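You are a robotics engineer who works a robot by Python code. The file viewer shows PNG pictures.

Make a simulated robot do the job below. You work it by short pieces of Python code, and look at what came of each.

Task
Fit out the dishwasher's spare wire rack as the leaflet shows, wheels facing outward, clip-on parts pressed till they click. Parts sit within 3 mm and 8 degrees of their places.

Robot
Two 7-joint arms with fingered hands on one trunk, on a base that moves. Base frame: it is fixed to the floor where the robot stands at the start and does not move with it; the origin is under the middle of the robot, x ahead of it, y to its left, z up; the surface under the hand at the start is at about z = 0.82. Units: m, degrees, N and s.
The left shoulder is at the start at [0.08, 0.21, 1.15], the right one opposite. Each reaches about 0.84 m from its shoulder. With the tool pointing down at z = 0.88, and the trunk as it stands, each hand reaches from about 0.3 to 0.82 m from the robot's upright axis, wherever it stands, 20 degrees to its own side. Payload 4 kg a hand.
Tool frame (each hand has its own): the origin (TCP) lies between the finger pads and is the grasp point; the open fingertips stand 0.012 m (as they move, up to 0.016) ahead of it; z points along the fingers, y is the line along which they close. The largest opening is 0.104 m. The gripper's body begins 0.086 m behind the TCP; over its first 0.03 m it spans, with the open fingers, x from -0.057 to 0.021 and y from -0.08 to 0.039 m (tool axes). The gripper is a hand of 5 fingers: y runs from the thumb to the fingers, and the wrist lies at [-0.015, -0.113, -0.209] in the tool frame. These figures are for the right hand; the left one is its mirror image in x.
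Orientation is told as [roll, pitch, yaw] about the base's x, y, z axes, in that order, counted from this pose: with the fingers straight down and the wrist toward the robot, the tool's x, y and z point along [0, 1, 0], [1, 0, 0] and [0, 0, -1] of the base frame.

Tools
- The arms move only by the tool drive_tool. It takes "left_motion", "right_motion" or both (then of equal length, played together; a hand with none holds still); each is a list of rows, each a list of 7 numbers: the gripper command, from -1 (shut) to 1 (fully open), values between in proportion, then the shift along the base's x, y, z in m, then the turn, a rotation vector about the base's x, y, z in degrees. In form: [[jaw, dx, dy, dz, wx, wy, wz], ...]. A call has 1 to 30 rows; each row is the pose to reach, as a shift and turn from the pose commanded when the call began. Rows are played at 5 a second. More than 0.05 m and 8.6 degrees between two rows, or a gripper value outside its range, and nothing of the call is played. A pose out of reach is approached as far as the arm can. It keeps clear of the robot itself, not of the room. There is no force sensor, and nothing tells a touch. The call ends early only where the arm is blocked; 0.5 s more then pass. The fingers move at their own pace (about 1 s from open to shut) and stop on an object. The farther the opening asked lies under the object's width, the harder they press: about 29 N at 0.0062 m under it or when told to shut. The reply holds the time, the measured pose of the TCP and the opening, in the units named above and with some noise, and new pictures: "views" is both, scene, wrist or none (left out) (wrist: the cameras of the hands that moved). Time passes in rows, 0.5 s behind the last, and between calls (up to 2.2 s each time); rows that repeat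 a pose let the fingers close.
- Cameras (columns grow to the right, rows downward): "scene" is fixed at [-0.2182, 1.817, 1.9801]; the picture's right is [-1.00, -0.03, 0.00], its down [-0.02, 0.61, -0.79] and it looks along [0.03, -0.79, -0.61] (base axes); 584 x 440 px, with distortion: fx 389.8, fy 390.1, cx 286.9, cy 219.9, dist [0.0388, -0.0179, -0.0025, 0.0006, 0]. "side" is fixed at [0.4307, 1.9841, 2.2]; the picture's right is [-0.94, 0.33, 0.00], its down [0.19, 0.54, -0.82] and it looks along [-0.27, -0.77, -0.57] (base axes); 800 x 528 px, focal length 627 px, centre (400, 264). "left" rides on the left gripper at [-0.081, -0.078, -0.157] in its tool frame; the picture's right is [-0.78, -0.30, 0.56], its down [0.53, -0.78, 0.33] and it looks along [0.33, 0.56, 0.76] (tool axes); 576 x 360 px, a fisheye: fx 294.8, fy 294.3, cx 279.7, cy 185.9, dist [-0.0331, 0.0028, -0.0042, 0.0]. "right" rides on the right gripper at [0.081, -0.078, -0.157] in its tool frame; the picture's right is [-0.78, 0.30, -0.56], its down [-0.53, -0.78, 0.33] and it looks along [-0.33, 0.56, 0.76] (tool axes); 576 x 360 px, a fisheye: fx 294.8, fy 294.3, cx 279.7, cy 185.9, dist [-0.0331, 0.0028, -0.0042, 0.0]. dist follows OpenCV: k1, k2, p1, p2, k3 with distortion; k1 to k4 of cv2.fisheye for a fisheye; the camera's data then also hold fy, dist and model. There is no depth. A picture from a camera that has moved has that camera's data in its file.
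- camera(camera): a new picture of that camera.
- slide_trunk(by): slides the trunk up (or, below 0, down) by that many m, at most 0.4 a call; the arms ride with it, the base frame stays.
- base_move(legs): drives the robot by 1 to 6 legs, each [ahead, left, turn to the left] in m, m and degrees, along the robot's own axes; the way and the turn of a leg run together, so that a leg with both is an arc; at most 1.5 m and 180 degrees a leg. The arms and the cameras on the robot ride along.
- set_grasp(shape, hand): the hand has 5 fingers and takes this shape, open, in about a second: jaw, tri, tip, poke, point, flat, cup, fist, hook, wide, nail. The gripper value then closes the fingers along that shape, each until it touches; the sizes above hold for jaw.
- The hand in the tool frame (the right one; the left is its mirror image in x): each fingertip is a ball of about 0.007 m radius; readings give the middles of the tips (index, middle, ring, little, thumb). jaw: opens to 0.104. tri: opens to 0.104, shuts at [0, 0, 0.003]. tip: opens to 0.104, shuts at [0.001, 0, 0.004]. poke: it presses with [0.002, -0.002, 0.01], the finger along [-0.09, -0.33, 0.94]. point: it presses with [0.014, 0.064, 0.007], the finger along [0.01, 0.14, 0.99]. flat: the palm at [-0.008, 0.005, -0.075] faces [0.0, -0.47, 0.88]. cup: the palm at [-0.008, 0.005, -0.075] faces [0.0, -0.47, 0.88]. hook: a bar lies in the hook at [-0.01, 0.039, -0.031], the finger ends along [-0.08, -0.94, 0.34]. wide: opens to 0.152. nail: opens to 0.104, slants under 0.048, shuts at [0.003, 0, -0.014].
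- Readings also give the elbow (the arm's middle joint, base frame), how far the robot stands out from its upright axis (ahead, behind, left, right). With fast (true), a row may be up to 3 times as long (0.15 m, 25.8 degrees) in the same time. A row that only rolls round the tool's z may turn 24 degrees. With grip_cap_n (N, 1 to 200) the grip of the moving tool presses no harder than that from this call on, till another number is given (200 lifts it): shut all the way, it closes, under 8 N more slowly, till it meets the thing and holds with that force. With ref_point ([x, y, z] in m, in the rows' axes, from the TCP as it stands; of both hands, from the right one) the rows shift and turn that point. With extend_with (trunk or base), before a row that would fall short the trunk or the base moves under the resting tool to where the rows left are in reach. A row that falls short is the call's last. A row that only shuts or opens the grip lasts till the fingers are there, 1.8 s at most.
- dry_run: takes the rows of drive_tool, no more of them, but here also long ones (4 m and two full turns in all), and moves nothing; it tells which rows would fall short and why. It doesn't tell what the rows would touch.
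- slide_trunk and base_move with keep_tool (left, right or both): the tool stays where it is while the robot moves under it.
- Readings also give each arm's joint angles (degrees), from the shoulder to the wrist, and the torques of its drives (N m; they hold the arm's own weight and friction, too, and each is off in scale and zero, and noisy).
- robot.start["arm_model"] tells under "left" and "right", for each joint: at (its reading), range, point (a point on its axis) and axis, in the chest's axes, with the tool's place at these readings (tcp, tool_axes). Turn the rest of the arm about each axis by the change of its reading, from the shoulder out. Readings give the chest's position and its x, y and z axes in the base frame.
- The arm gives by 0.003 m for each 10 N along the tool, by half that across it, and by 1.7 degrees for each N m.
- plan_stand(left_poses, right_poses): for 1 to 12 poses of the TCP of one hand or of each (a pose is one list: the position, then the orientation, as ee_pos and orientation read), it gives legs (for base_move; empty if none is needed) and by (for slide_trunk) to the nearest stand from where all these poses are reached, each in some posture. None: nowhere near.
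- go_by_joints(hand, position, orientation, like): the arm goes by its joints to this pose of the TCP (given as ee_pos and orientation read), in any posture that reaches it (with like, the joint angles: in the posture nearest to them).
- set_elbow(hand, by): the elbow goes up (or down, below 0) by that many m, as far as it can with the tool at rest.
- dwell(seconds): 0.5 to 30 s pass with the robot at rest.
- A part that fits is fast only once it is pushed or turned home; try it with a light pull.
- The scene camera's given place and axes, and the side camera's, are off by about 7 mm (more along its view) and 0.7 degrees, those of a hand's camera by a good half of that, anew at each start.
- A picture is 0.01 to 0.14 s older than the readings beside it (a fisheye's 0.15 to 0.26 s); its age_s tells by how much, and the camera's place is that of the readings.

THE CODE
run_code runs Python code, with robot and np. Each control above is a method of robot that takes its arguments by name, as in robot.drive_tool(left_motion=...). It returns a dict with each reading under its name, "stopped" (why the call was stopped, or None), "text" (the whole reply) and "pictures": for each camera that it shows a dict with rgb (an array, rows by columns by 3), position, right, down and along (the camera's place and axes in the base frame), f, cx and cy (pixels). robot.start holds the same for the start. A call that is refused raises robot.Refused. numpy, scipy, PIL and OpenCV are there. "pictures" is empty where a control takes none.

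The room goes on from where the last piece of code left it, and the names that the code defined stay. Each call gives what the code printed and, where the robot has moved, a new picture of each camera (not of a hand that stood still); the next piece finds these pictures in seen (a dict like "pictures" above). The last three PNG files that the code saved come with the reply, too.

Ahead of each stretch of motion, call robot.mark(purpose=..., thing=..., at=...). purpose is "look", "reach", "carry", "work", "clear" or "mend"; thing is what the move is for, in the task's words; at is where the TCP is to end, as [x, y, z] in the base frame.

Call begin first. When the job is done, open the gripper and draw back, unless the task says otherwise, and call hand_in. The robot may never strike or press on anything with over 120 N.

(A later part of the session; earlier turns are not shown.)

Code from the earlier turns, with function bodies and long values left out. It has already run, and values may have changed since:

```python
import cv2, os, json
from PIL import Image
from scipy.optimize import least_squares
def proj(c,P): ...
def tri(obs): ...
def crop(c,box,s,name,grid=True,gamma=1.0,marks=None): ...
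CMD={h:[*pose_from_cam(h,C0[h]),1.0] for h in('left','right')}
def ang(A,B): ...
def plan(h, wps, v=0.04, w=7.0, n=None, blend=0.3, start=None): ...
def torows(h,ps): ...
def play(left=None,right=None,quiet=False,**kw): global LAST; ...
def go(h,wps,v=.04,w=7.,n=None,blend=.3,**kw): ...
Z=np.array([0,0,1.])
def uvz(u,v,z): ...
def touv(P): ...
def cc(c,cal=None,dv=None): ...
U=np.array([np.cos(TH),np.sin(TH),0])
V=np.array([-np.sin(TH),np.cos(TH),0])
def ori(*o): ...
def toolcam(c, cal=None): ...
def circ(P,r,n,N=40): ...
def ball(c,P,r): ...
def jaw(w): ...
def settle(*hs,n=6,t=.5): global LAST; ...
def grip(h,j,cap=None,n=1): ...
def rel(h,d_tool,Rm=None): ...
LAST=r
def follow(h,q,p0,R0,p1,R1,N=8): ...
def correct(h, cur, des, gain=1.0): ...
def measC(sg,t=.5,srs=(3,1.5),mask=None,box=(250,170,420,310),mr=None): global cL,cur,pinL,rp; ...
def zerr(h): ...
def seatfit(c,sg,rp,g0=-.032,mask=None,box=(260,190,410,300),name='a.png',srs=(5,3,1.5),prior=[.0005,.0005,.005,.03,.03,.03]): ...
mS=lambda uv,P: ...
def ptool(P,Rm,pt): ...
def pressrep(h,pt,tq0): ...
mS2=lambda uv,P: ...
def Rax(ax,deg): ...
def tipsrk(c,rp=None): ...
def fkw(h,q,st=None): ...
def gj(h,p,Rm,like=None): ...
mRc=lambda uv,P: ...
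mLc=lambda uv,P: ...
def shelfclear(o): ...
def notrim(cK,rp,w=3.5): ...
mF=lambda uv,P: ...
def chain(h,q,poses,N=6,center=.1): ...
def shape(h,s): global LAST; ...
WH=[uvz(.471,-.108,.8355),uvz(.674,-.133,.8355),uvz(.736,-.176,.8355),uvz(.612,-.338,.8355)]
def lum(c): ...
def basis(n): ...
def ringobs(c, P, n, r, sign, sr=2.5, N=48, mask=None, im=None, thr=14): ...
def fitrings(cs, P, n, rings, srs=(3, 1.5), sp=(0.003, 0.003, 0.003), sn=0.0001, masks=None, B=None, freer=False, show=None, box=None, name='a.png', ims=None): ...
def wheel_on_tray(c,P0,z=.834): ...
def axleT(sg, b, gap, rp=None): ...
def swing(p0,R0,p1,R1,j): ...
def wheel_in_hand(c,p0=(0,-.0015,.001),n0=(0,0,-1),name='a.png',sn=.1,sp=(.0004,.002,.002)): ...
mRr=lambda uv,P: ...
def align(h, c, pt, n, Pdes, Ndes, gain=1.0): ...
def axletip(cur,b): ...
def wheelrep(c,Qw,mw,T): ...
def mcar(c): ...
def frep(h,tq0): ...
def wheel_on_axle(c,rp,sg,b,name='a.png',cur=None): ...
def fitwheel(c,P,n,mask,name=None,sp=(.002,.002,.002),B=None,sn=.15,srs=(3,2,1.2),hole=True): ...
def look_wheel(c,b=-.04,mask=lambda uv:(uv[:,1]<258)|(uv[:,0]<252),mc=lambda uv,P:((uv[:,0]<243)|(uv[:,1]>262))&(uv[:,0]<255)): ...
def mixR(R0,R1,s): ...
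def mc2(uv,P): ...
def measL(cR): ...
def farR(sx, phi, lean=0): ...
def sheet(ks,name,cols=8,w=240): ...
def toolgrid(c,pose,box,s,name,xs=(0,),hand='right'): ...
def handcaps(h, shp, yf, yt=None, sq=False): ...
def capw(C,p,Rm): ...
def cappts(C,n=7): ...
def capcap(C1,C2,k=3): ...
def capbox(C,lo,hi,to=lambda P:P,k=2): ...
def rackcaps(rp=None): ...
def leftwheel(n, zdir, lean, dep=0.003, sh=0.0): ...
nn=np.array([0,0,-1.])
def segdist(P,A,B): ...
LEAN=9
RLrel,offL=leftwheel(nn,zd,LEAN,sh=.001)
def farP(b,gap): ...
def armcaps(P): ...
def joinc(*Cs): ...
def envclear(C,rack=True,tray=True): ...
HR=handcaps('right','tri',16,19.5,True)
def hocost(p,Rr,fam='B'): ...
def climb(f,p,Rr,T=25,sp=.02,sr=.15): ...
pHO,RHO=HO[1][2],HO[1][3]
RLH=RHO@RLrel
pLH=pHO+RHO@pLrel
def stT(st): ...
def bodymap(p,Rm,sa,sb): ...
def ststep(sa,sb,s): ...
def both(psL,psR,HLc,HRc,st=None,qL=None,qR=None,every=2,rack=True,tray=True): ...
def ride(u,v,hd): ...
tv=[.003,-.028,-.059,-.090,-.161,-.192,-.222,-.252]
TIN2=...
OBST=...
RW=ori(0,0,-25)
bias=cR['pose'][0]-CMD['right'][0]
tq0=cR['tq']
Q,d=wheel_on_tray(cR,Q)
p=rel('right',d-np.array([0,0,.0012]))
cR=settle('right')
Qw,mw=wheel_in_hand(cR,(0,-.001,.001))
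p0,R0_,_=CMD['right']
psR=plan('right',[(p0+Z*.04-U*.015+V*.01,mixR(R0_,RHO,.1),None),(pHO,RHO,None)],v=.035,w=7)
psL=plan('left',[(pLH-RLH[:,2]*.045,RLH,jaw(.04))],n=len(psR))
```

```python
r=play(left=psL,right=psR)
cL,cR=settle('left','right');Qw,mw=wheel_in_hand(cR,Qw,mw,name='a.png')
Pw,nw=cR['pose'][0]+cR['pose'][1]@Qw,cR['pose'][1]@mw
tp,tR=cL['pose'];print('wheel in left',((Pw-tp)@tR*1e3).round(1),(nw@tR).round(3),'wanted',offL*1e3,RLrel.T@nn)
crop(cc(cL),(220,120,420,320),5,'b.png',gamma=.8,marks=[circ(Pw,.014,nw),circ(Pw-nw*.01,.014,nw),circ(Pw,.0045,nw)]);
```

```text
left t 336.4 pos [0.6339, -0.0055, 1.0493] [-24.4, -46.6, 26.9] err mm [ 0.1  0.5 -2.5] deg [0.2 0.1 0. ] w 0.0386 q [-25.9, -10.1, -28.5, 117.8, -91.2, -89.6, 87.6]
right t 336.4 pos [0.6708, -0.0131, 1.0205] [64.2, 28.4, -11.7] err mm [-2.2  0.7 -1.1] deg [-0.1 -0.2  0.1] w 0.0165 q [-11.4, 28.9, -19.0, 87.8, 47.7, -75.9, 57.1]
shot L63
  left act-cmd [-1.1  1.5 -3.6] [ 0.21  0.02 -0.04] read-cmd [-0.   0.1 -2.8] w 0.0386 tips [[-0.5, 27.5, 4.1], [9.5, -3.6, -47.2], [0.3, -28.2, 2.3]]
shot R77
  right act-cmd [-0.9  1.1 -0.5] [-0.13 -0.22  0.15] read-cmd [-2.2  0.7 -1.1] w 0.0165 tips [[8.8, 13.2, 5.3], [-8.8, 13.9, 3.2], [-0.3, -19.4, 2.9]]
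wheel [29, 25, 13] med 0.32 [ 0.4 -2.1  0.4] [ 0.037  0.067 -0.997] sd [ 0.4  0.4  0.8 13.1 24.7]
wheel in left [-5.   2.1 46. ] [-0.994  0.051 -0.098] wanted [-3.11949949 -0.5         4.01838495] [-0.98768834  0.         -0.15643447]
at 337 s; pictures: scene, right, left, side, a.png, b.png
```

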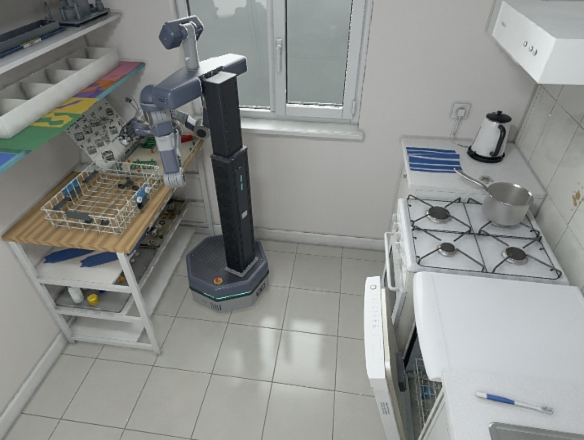

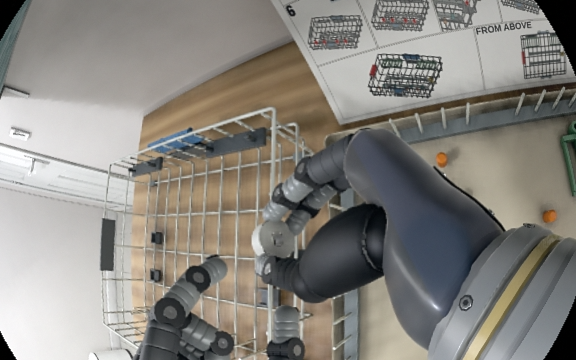

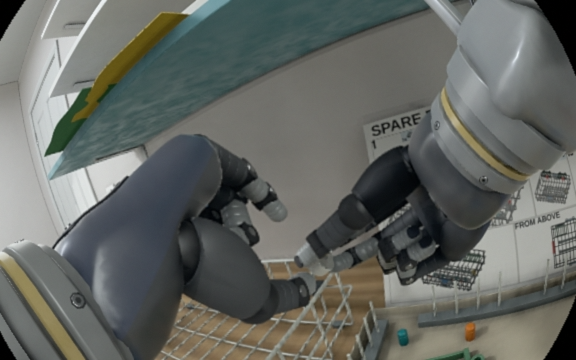

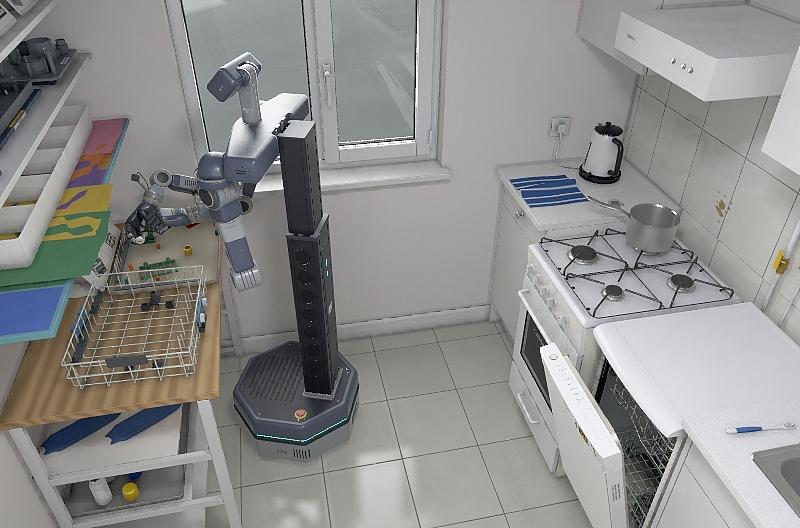

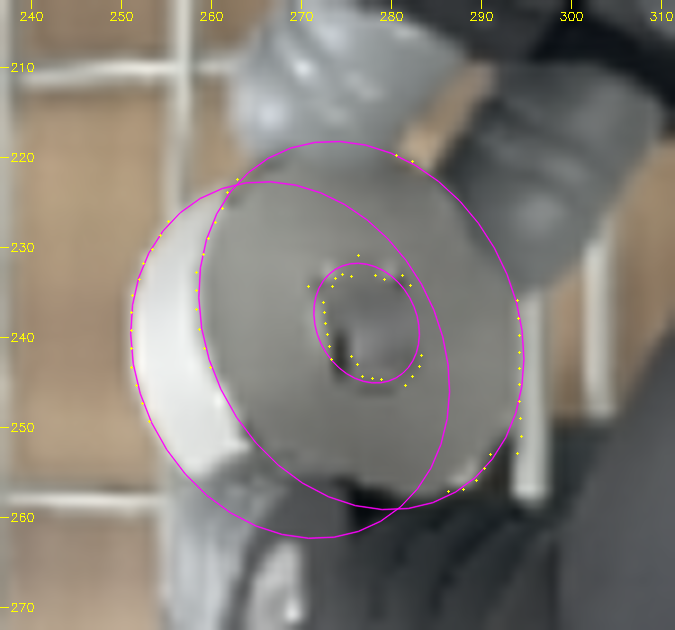

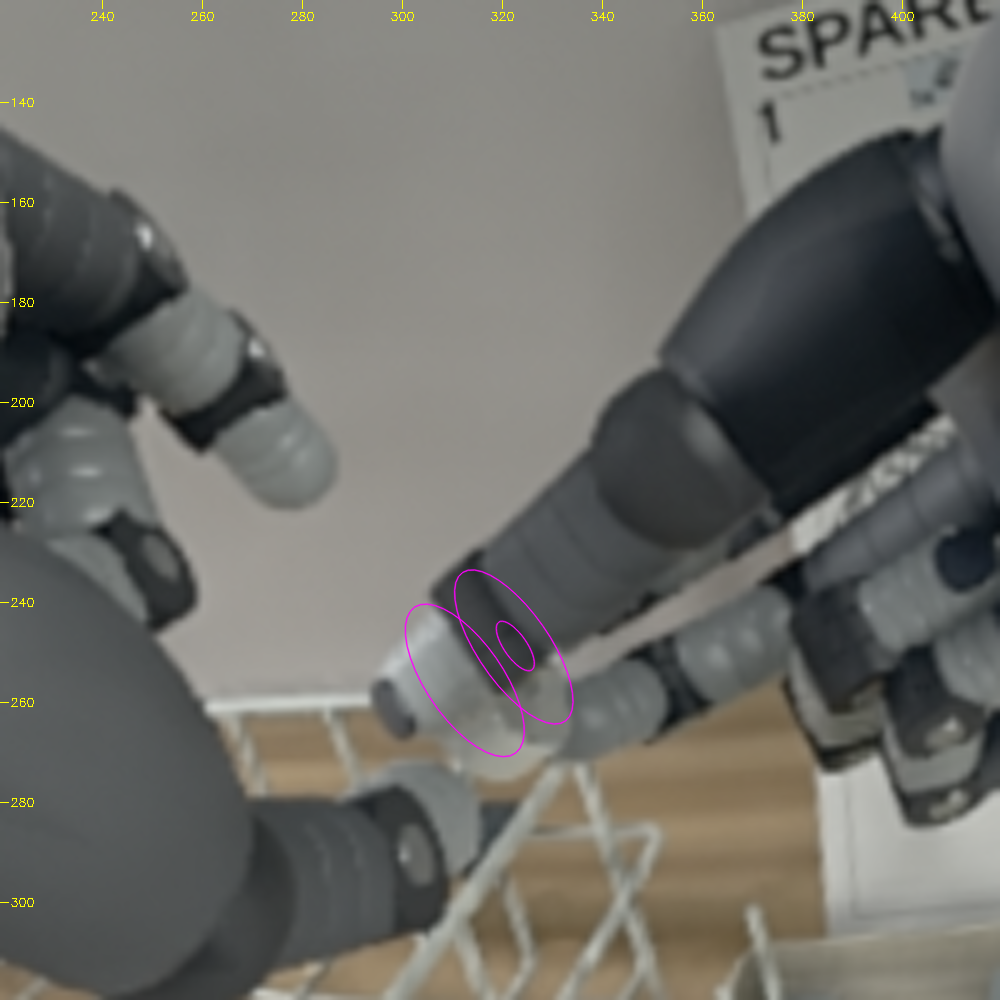

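```python
def tipsw(c): tp,tR=c['pose'];return tp+c['tips']@tR.T
def hoview(cL,cR,dl=np.zeros(3),boxL=(280,220,350,290),boxR=(180,220,320,360)):
    Pw,nw=cR['pose'][0]+cR['pose'][1]@Qw,cR['pose'][1]@mw;TL=tipsw(cL)+dl;TR=tipsw(cR)-dl;Pw=Pw-dl
    crop(cc(cL),boxL,12,'a.png',gamma=.7,marks=[circ(Pw,.014,nw),circ(Pw-nw*.01,.014,nw)]+[ball(cc(cL),t,r) for t,r in zip(TR[[0,1,4]],(.007,.007,.008))]+[ball(cc(cL),t-dl,r) for t,r in zip(TL[[0,4]],(.007,.008))])
    crop(cc(cR),boxR,7,'b.png',gamma=.7,marks=[ball(cc(cR),t,r) for t,r in zip(TL[[0,1,4]],(.007,.007,.008))])
hoview(cL,cR)
print(proj(cc(cR),tipsw(cL)[[0,4]]),proj(cc(cL),tipsw(cR)[[1,4]]))
```

```text
[[215.72961604 269.90938062]
 [286.09556868 319.64286695]] [[334.9223842  259.50042559]
 [308.0817584  251.92335397]]
at 337 s; pictures: a.png, b.png
```

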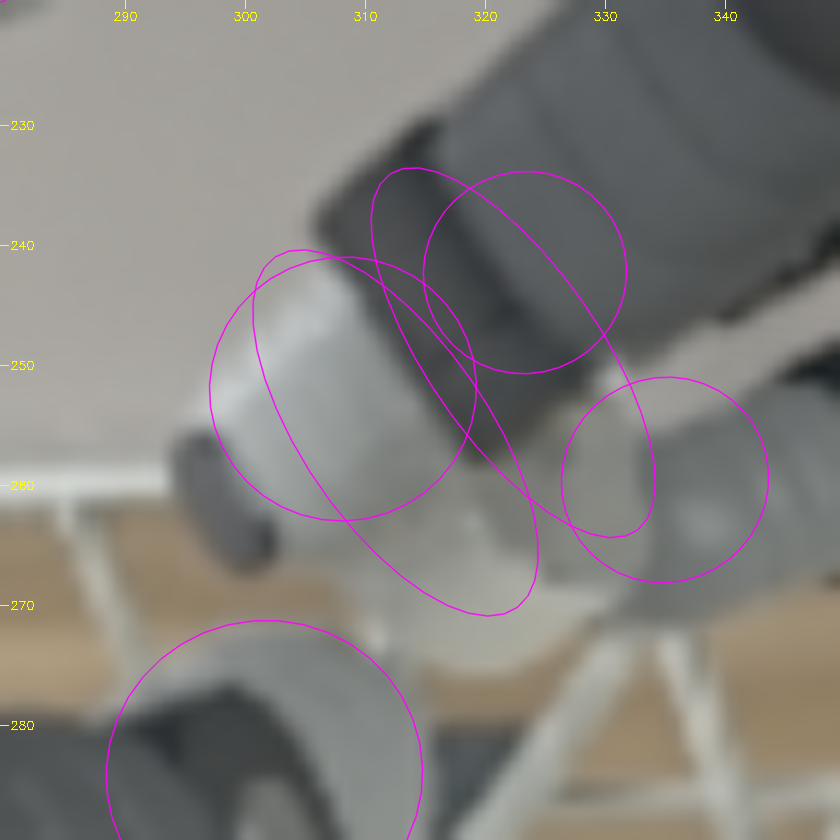

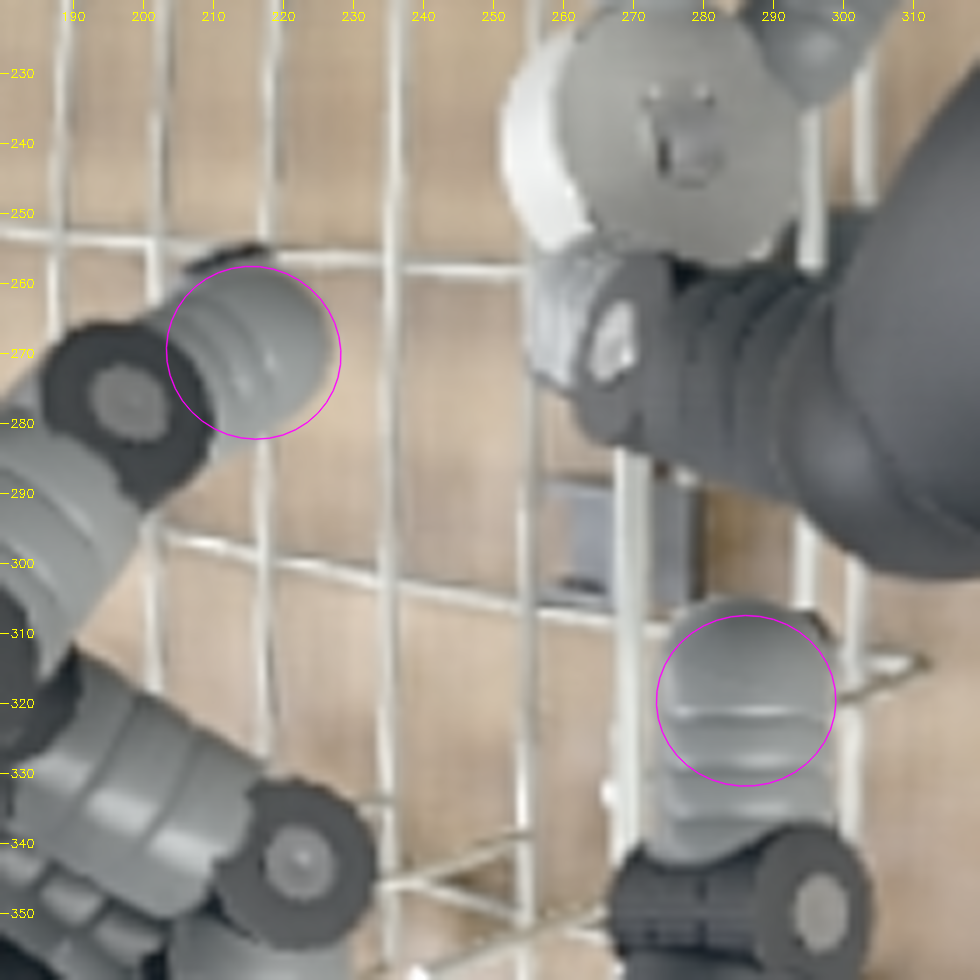

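```python
def hofit(cL,cR,obsR,obsL):
    TL,TR=tipsw(cL),tipsw(cR)
    f=lambda dl:np.concatenate([proj(cc(cR),TL[i]+dl)-uv for i,uv in obsR]+[proj(cc(cL),TR[i]-dl)-uv for i,uv in obsL]+[dl/.01])
    r=least_squares(f,np.zeros(3),x_scale=.001);print('dl',(r.x*1e3).round(1),'in left',(r.x@cL['pose'][1]*1e3).round(1),r.fun[:-3].round(1));return r.x
dl=hofit(cL,cR,[(0,(214.6,268.7)),(4,(286.3,317.2))],[(1,(334.5,263.3)),(4,(306.5,255.7))])
hoview(cL,cR,dl)
def hotarget(cL,cR,dl,back=0.):
    tpR,tRR=cR['pose'];Pw,nw=tpR+tRR@Qw,tRR@mw;zd=tRR@np.array([np.cos(np.radians(97)),np.sin(np.radians(97)),0]);zd-=nw*(zd@nw);zd/=np.linalg.norm(zd)
    Rm,off=leftwheel(nw,zd,LEAN,dep=.0035,sh=.0005);des=(Pw-Rm@off-Rm[:,2]*back,Rm)
    print('clear',capcap(capw(HR,tpR,tRR),capw(handcaps('left','tip',27,28),*des),3),'turn',round(ang(Rm,cL['pose'][1]),1))
    return correct('left',(cL['pose'][0]+dl,cL['pose'][1]),des)
p,Rm=hotarget(cL,cR,dl);print(((p-CMD['left'][0])@CMD['left'][1]*1e3).round(1))
```

```text
dl [ 1.2 -1.4  2.2] in left [-2.1  1.9 -0.3] [-0.1 -1.1 -0.4  1.2 -0.8 -0.5  0.2 -0.1]
clear [('th0', 'md1', 3.8), ('th0', 'md0', 4.8), ('thIP', 'md1', 8.3)] turn 4.5
[ 0.6  0.5 42.7]
at 337 s; pictures: a.png, b.png
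```

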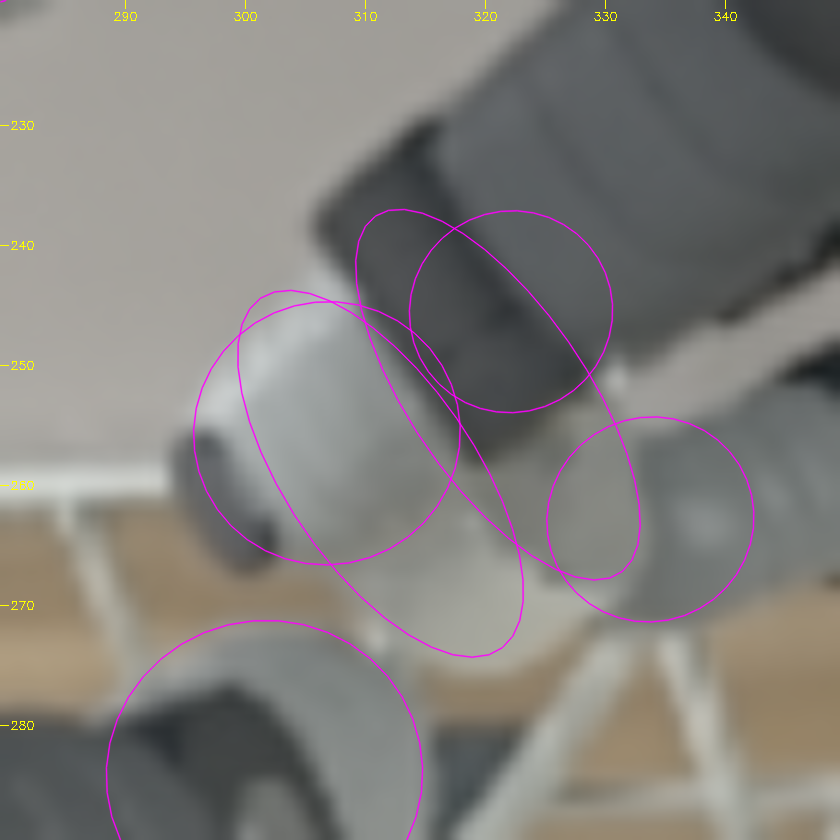

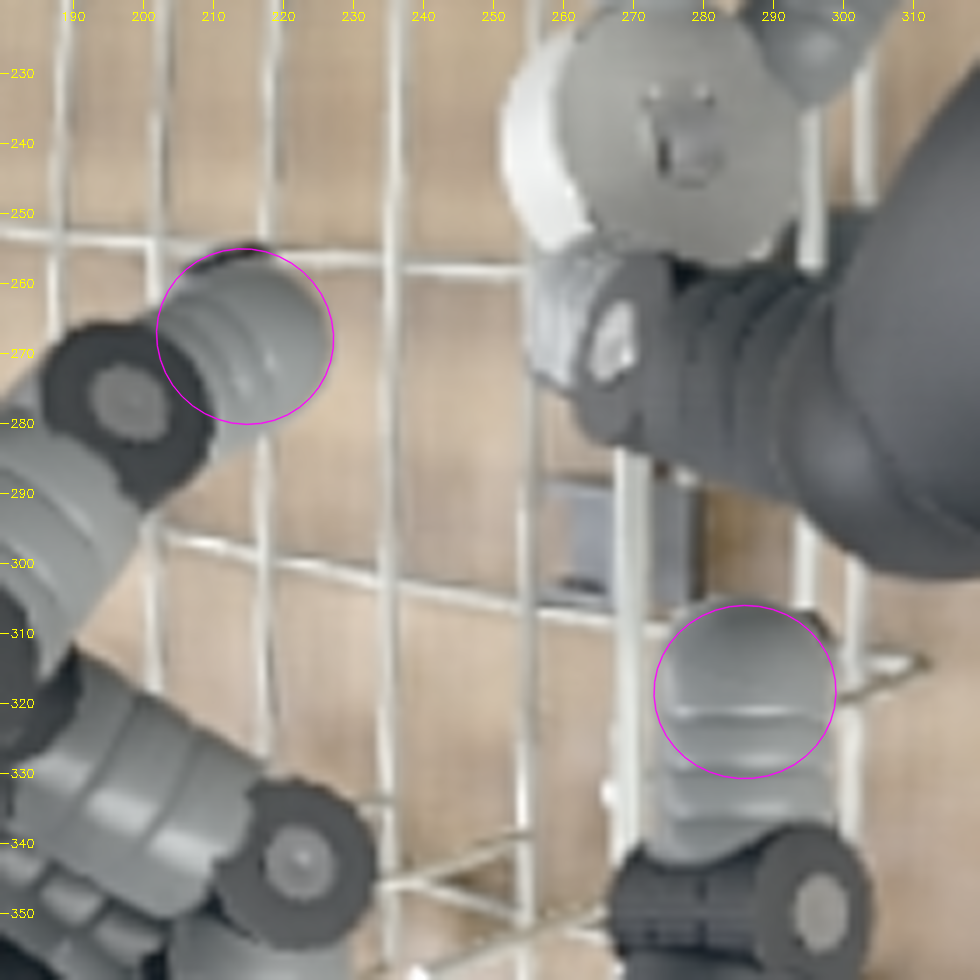

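```python
robot.mark(purpose='reach',thing='wheel',at=p.tolist())
go('left',[(p-Rm[:,2]*.012,Rm,None),(p,Rm,None,.005)],v=.012)
cL,cR=settle('left','right');Qw,mw=wheel_in_hand(cR,Qw,mw,name='c.png')
hoview(cL,cR,dl,boxL=(250,190,330,300),boxR=(220,190,330,310))
p,Rm=hotarget(cL,cR,dl);print(((p-CMD['left'][0])@CMD['left'][1]*1e3).round(1))
```

```text
left t 338.6 pos [0.6672, -0.0067, 1.0244] [-23.7, -45.3, 30.5] err mm [-0.1  1.7 -1. ] deg [ 0.3 -0.1 -0.1] w 0.0386 q [-22.3, -5.7, -25.2, 111.1, -86.9, -88.4, 90.4]
shot L64
  left act-cmd [ 0.2  0.4 -1.4] [0.32 0.07 0.11] read-cmd [-0.3  1.7 -1. ] w 0.0386 tips [[-0.5, 27.5, 4.1], [9.5, -3.6, -47.2], [0.3, -28.2, 2.3]]
shot R78
  right act-cmd [-0.9  1.1 -0.5] [-0.13 -0.22  0.15] read-cmd [-2.2  0.7 -1.1] w 0.0166 tips [[8.8, 14.3, 4.2], [-9.6, 15.9, 4.1], [-1.2, -19.8, 2.8]]
wheel [31, 24, 9] med 0.35 [ 0.2 -2.3  0.2] [ 0.045  0.104 -0.994] sd [ 0.3  0.4  0.7 16.3 25.7]
clear [('th0', 'md1', 3.4), ('th0', 'md0', 4.4), ('thIP', 'md1', 7.1)] turn 2.0
[ 1.7 -2.3  0. ]
at 339 s; pictures: scene, left, side, c.png, a.png, b.png
```

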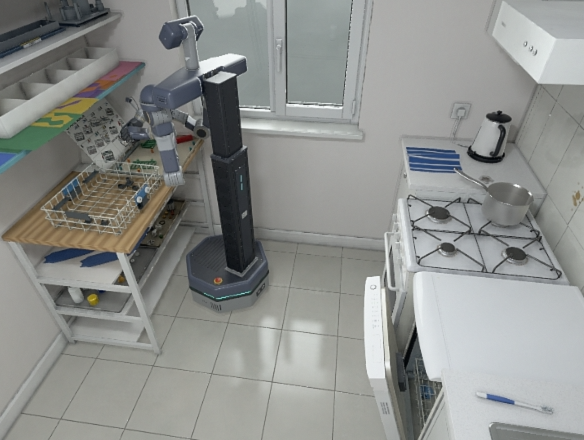

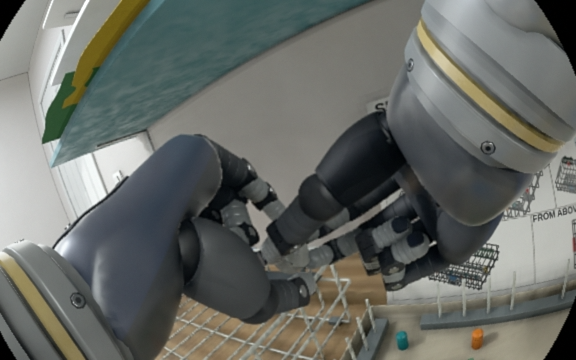

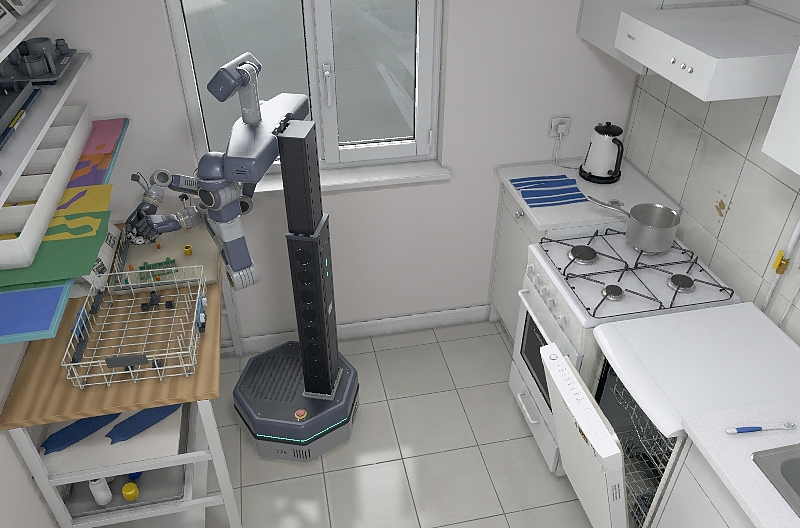

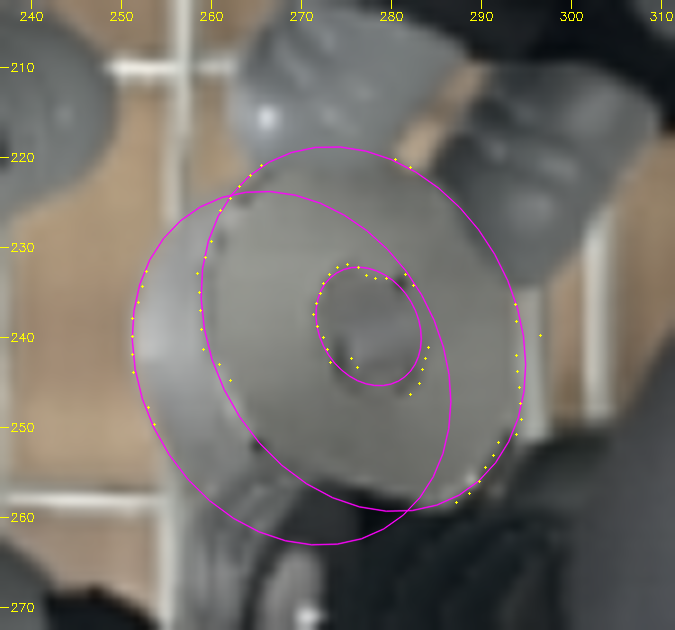

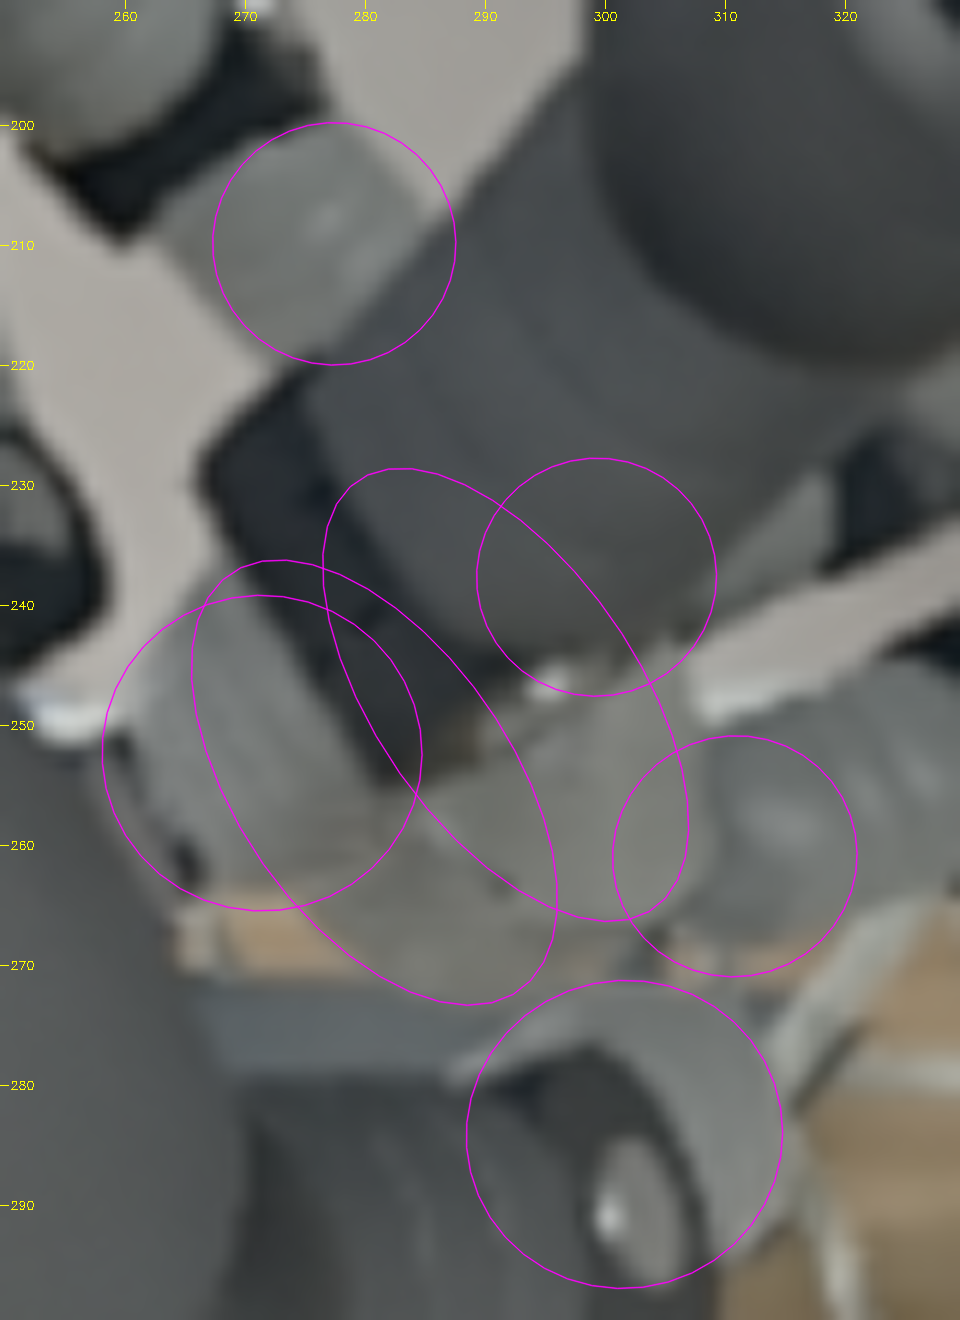

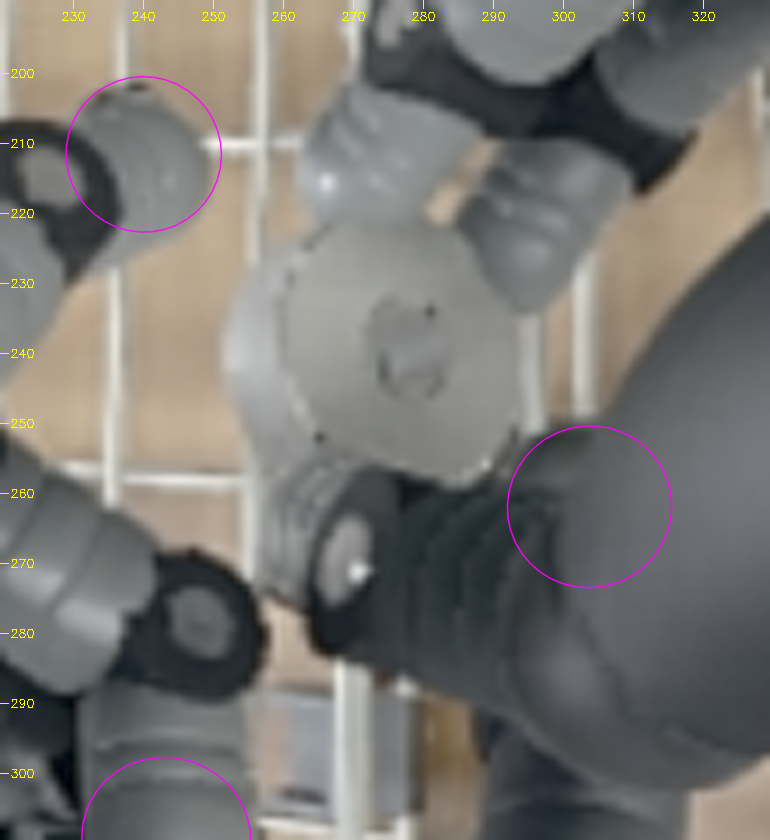

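```python
dl=hofit(cL,cR,[(0,(239.2,213.2))],[(1,(311.3,258)),(4,(271.5,250.5))])
Qw=np.array([.0002,-.002,.0005]);mw=np.array([.03,.08,-1]);mw/=np.linalg.norm(mw)
p,Rm=hotarget(cL,cR,dl);print(((p-CMD['left'][0])@CMD['left'][1]*1e3).round(1))
Pw,nw=cR['pose'][0]+cR['pose'][1]@Qw,cR['pose'][1]@mw
print('ball depth under the outer face',((Pw-(tipsw(cL)[[0,4]]+dl))@nw*1e3).round(1))
```

```text
dl [ 0.7 -0.5  1. ] in left [-0.9  1.  -0.1] [ 1.  -0.3  0.3  0.9  0.7 -0.5]
clear [('th0', 'md1', 3.5), ('th0', 'md0', 4.5), ('thIP', 'md1', 7.9)] turn 0.7
[ 0.7 -1.4  0.1]
ball depth under the outer face [2.5 2.7]
at 339 s; pictures: none, as the robot has not moved
```

```python
p=rel('left',[.0012,-.0014,0])
robot.mark(purpose='reach',thing='wheel',at=p.tolist())
Rm=CMD['left'][1]
play(left=[[p,Rm,jaw(.037)],[p,Rm,-1]],grip_cap_n=12)
cL,cR=settle('left','right')
hoview(cL,cR,dl,boxL=(250,190,330,300),boxR=(220,190,330,310))
print('ball depth under the outer face',((Pw-(tipsw(cL)[[0,4]]+dl))@nw*1e3).round(1))
```

```text
left t 340.8 pos [0.6675, -0.0068, 1.0229] [-23.4, -45.2, 30.4] err mm [ 1.3  1.  -1.1] deg [0.4 0.1 0.1] w 0.0202 q [-22.3, -6.0, -25.1, 110.9, -87.0, -88.3, 90.7]
shot L65
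  left act-cmd [ 0.7  1.1 -1.6] [0.29 0.05 0.15] read-cmd [ 1.4  1.  -1.1] w 0.0205 tips [[-1.0, 16.0, 4.2], [9.4, -3.7, -56.5], [0.2, -19.3, 3.4]]
shot R79
  right act-cmd [-0.6  0.7 -0.6] [-0.11 -0.24  0.14] read-cmd [-1.9  0.4 -1.3] w 0.0167 tips [[8.3, 13.9, 4.2], [-9.1, 13.8, 3.6], [0.7, -20.7, 3.3]]
ball depth under the outer face [3.9 4.7]
at 341 s; pictures: scene, left, side, a.png, b.png
```

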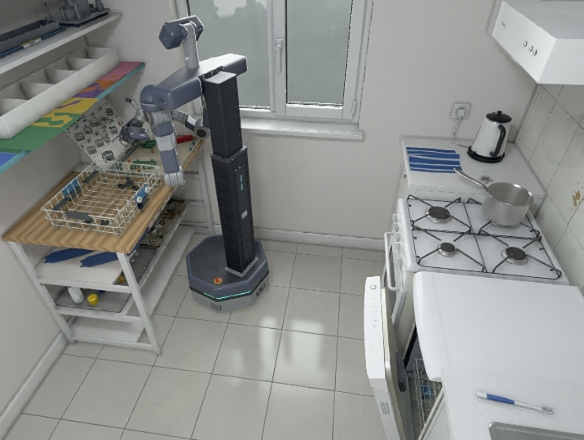

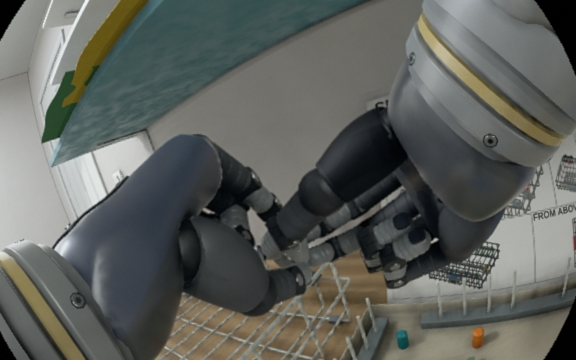

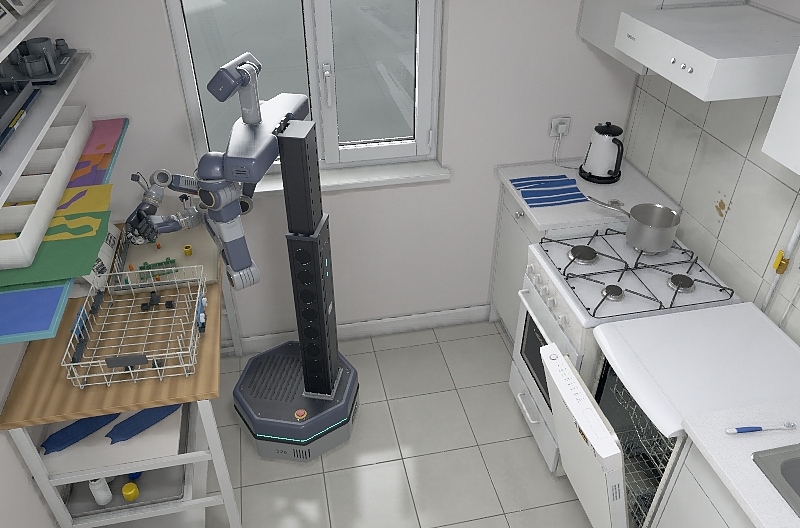

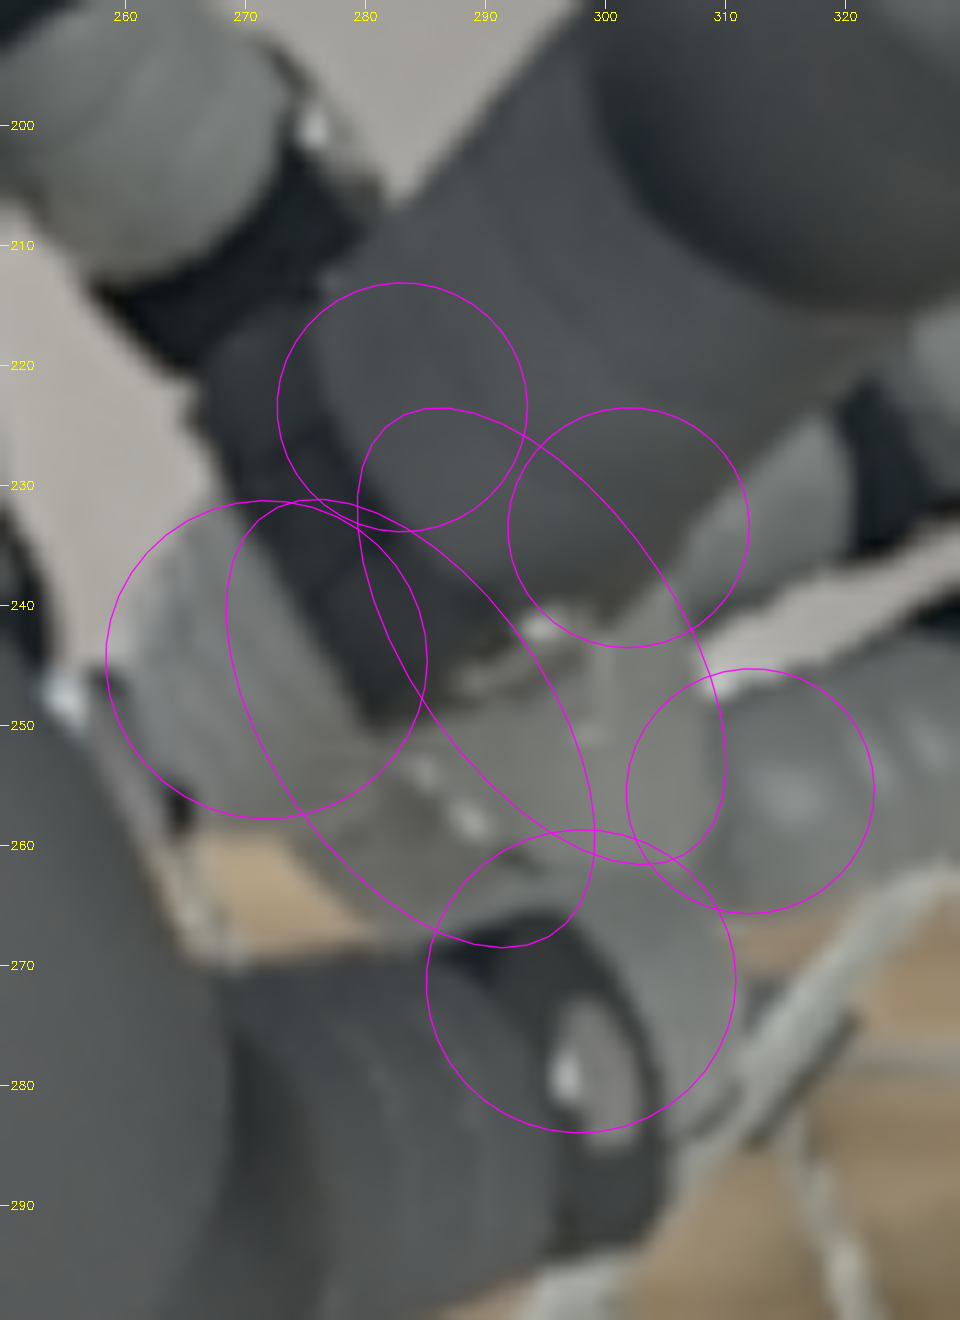

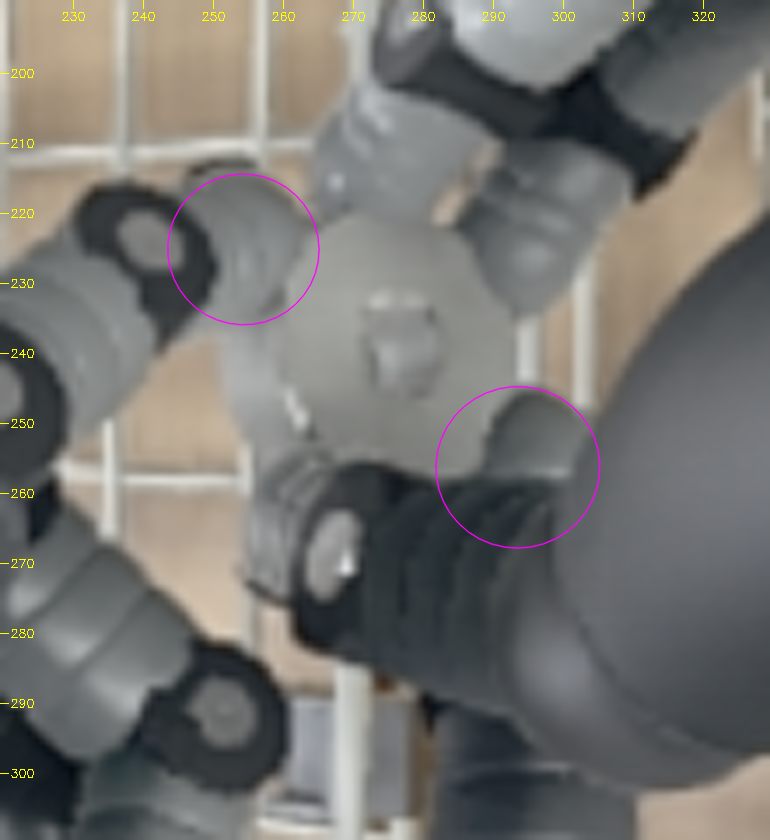

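```python
p=rel('right',[0,.004,-.05])
robot.mark(purpose='clear',thing='wheel',at=p.tolist())
grip('right',jaw(.034),200)
go('right',[(rel('right',[0,0.001,-.02]),None,None,.01),(p,None,None)],v=.02)
cL,cR=settle('left','right')
crop(cc(cL),(250,190,340,300),9,'a.png',gamma=.7);crop(cc(cR),(190,190,300,320),8,'b.png',gamma=.7);
```

```text
right t 342.8 pos [0.671, -0.0134, 1.02] [64.2, 28.4, -11.7] err mm [-2.   0.4 -1.6] deg [-0.1 -0.2  0.1] w 0.0358 q [-11.4, 28.9, -19.0, 87.8, 47.7, -75.9, 57.0]
right t 344.4 pos [0.6764, -0.0614, 1.0381] [64.2, 28.4, -11.7] err mm [-1.  -0.7 -0.7] deg [-0.1 -0.2  0.1] w 0.0358 q [-5.3, 32.6, -18.2, 86.4, 52.1, -81.3, 53.9]
shot L66
  left act-cmd [ 0.7  1.1 -1.5] [0.3  0.03 0.14] read-cmd [ 1.3  1.  -0.9] w 0.0202 tips [[-0.2, 16.2, 4.1], [8.7, -2.6, -58.7], [-1.7, -19.5, 3.1]]
shot R80
  right act-cmd [ 0.  -0.3 -0.6] [-0.2  -0.17  0.1 ] read-cmd [-1.1 -0.4 -0.7] w 0.0358 tips [[8.9, 24.2, 3.1], [-9.1, 23.8, 4.2], [-0.3, -24.0, 2.8]]
at 345 s; pictures: scene, right, side, a.png, b.png
```

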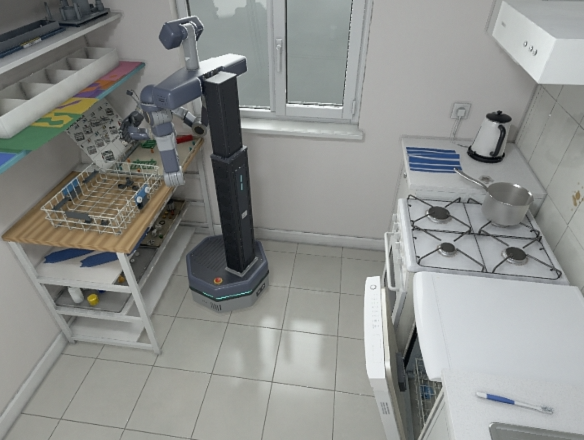

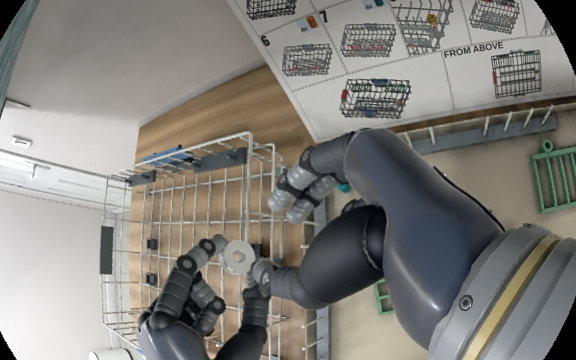

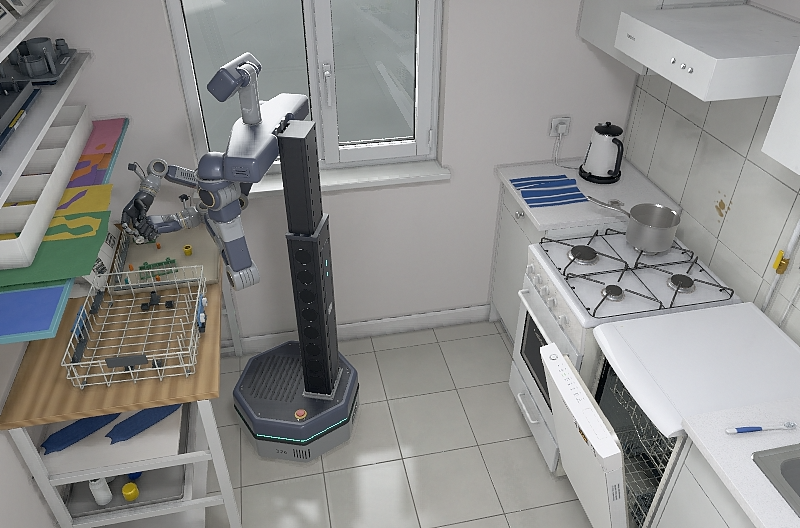

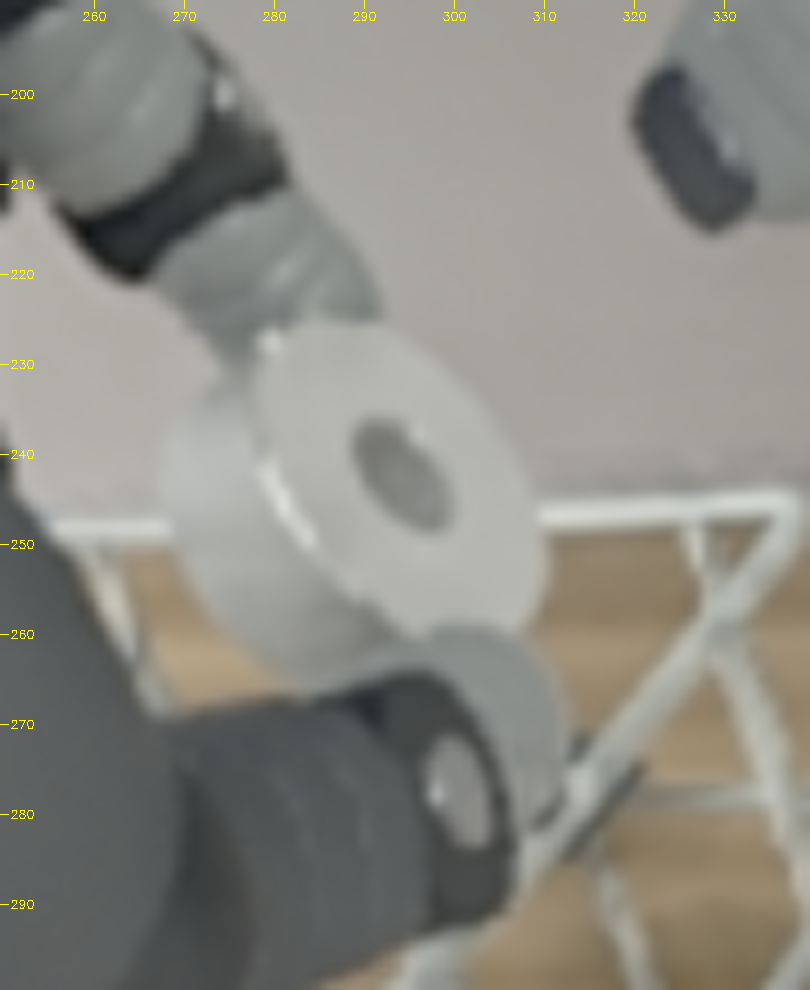

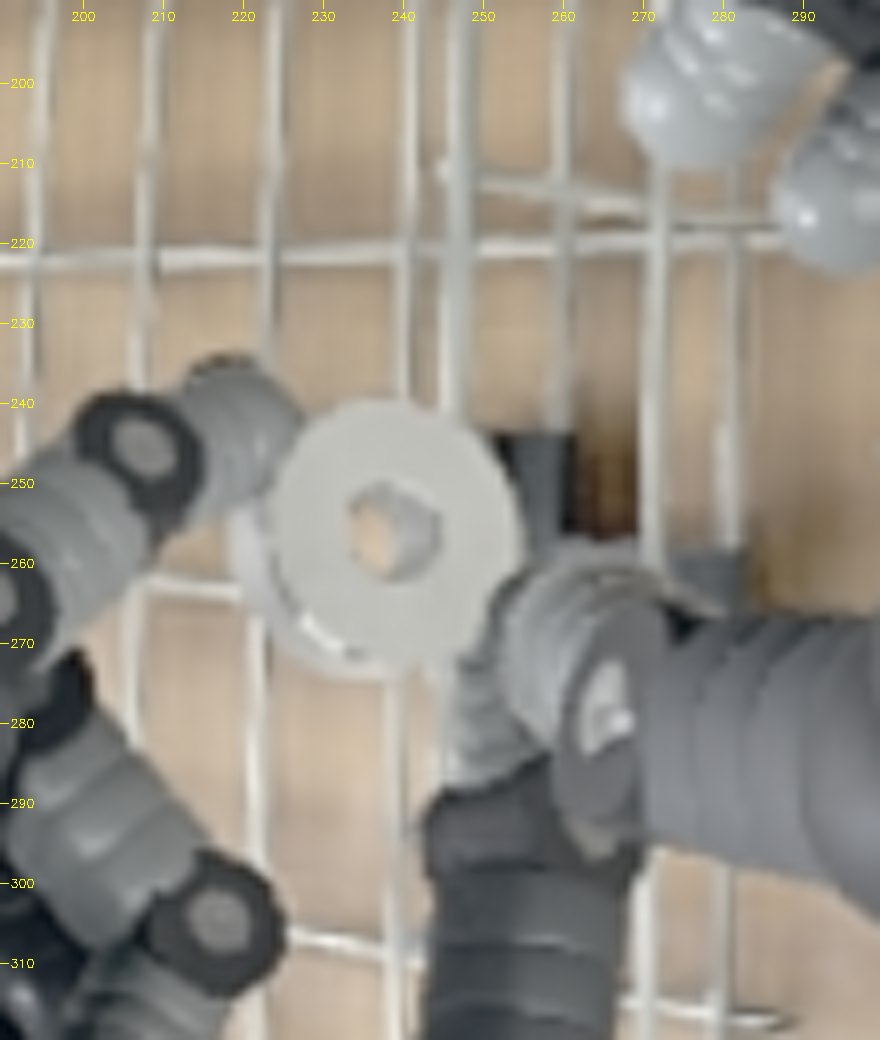

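```python
def wheelL(c,P,n,name='a.png',sp=(.002,.0008,.001),sn=.1,srs=(3,2,1.2),extra=None):
    ct=toolcam(c);tips=c['tips'][[0,4]];P=np.array(P,float);n=np.array(n,float);n/=np.linalg.norm(n);a,b=basis(n);x=np.zeros(5)
    def msk(uv):
        ok=(np.linalg.norm(uv-proj(ct,tips[1]),axis=1)>15)&(uv[:,1]<proj(ct,tips[1])[1]-7)
        return ok if extra is None else ok&extra(uv)
    def st_(x): m=n+a*x[3]+b*x[4];return P+x[:3],m/np.linalg.norm(m)
    rings=[(0,.01392),(0,.00452),(-.010,.0140)]
    def res(x,O):
        Q,m=st_(x);out=[]
        for (off,r),o in zip(rings,O):
            if len(o)==0:continue
            rad=o[:,:3]-np.outer(o[:,:3]@m,m);rad/=np.linalg.norm(rad,axis=1,keepdims=True);out.append(((proj(ct,Q+m*off+r*rad)-o[:,3:5])*o[:,5:7]).sum(1)/.35)
        return np.concatenate(out+[x/np.r_[sp,sn,sn]])
    for sr in srs:
        Q,m=st_(x);O=[ringobs(ct,Q+m*off,m,r,0,sr,N=72 if r>.01 else 32,mask=msk,thr=8) for off,r in rings]
        v=ct['position']-Q;v/=np.linalg.norm(v);O[2]=O[2][O[2][:,:3]@v>.2]
        r=least_squares(res,x,args=(O,),loss='cauchy',x_scale=.001);x=r.x
    Q,m=st_(x);sd=np.sqrt(np.diag(np.linalg.inv(r.jac.T@r.jac)))
    u=proj(ct,Q).astype(int);box=(u[0]-45,u[1]-35,u[0]+35,u[1]+40);s=10;o=crop(ct,box,s,name,gamma=.9,marks=[circ(Q+m*off,r_,m) for off,r_ in rings])
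    for ob in O:
        for q in (ob[:,3:5]-np.array(box[:2])+.5)*s-.5: cv2.circle(o,(int(round(q[0])),int(round(q[1]))),1,(255,255,0),-1)
    Image.fromarray(o).save(name);print('wheel',[len(o) for o in O],'med %.2f'%(np.median(np.abs(r.fun[:-5]))*.35),(Q*1e3).round(1),m.round(3),'sd',(sd*1e3).round(1),'tips',(tips*1e3).round(1).tolist());return Q,m
QL,mL_=wheelL(cL,(-.004,-.001,.004),RLrel.T@nn)
tp,tR=cL['pose'];Pw=tp+dl+tR@QL;nw=tR@mL_
Q2,m2,o=fitwheel(cc(cR),Pw,nw,lambda uv:(np.linalg.norm(uv-[262,272],axis=1)>16),sp=(.002,.002,.002),sn=.1);Image.fromarray(o).save('b.png')
print('right cam: diff in left tool',((Q2-Pw)@tR*1e3).round(1),(m2@tR).round(3))
P3,e=tri([(cc(cR),proj(cc(cR),Q2)),(dict(cc(cL),position=cc(cL)['position']+dl),proj(toolcam(cL),QL))]);print('triangulated',((P3-tp-dl)@tR*1e3).round(1),e)
```

```text
wheel [57, 32, 14] med 0.24 [-3.9 -0.6  4. ] [-0.968  0.017 -0.25 ] sd [ 0.3  0.3  0.6 10.1  7. ] tips [[-0.2, 16.2, 4.1], [-1.7, -19.5, 3.1]]
right cam: diff in left tool [-0.  -0.8 -1.2] [-0.96  -0.047 -0.275]
triangulated [-4.6 -1.2  2.4] [[0.1, -0.0], [-0.1, -0.1]]
at 345 s; pictures: a.png, x.png, b.png
```

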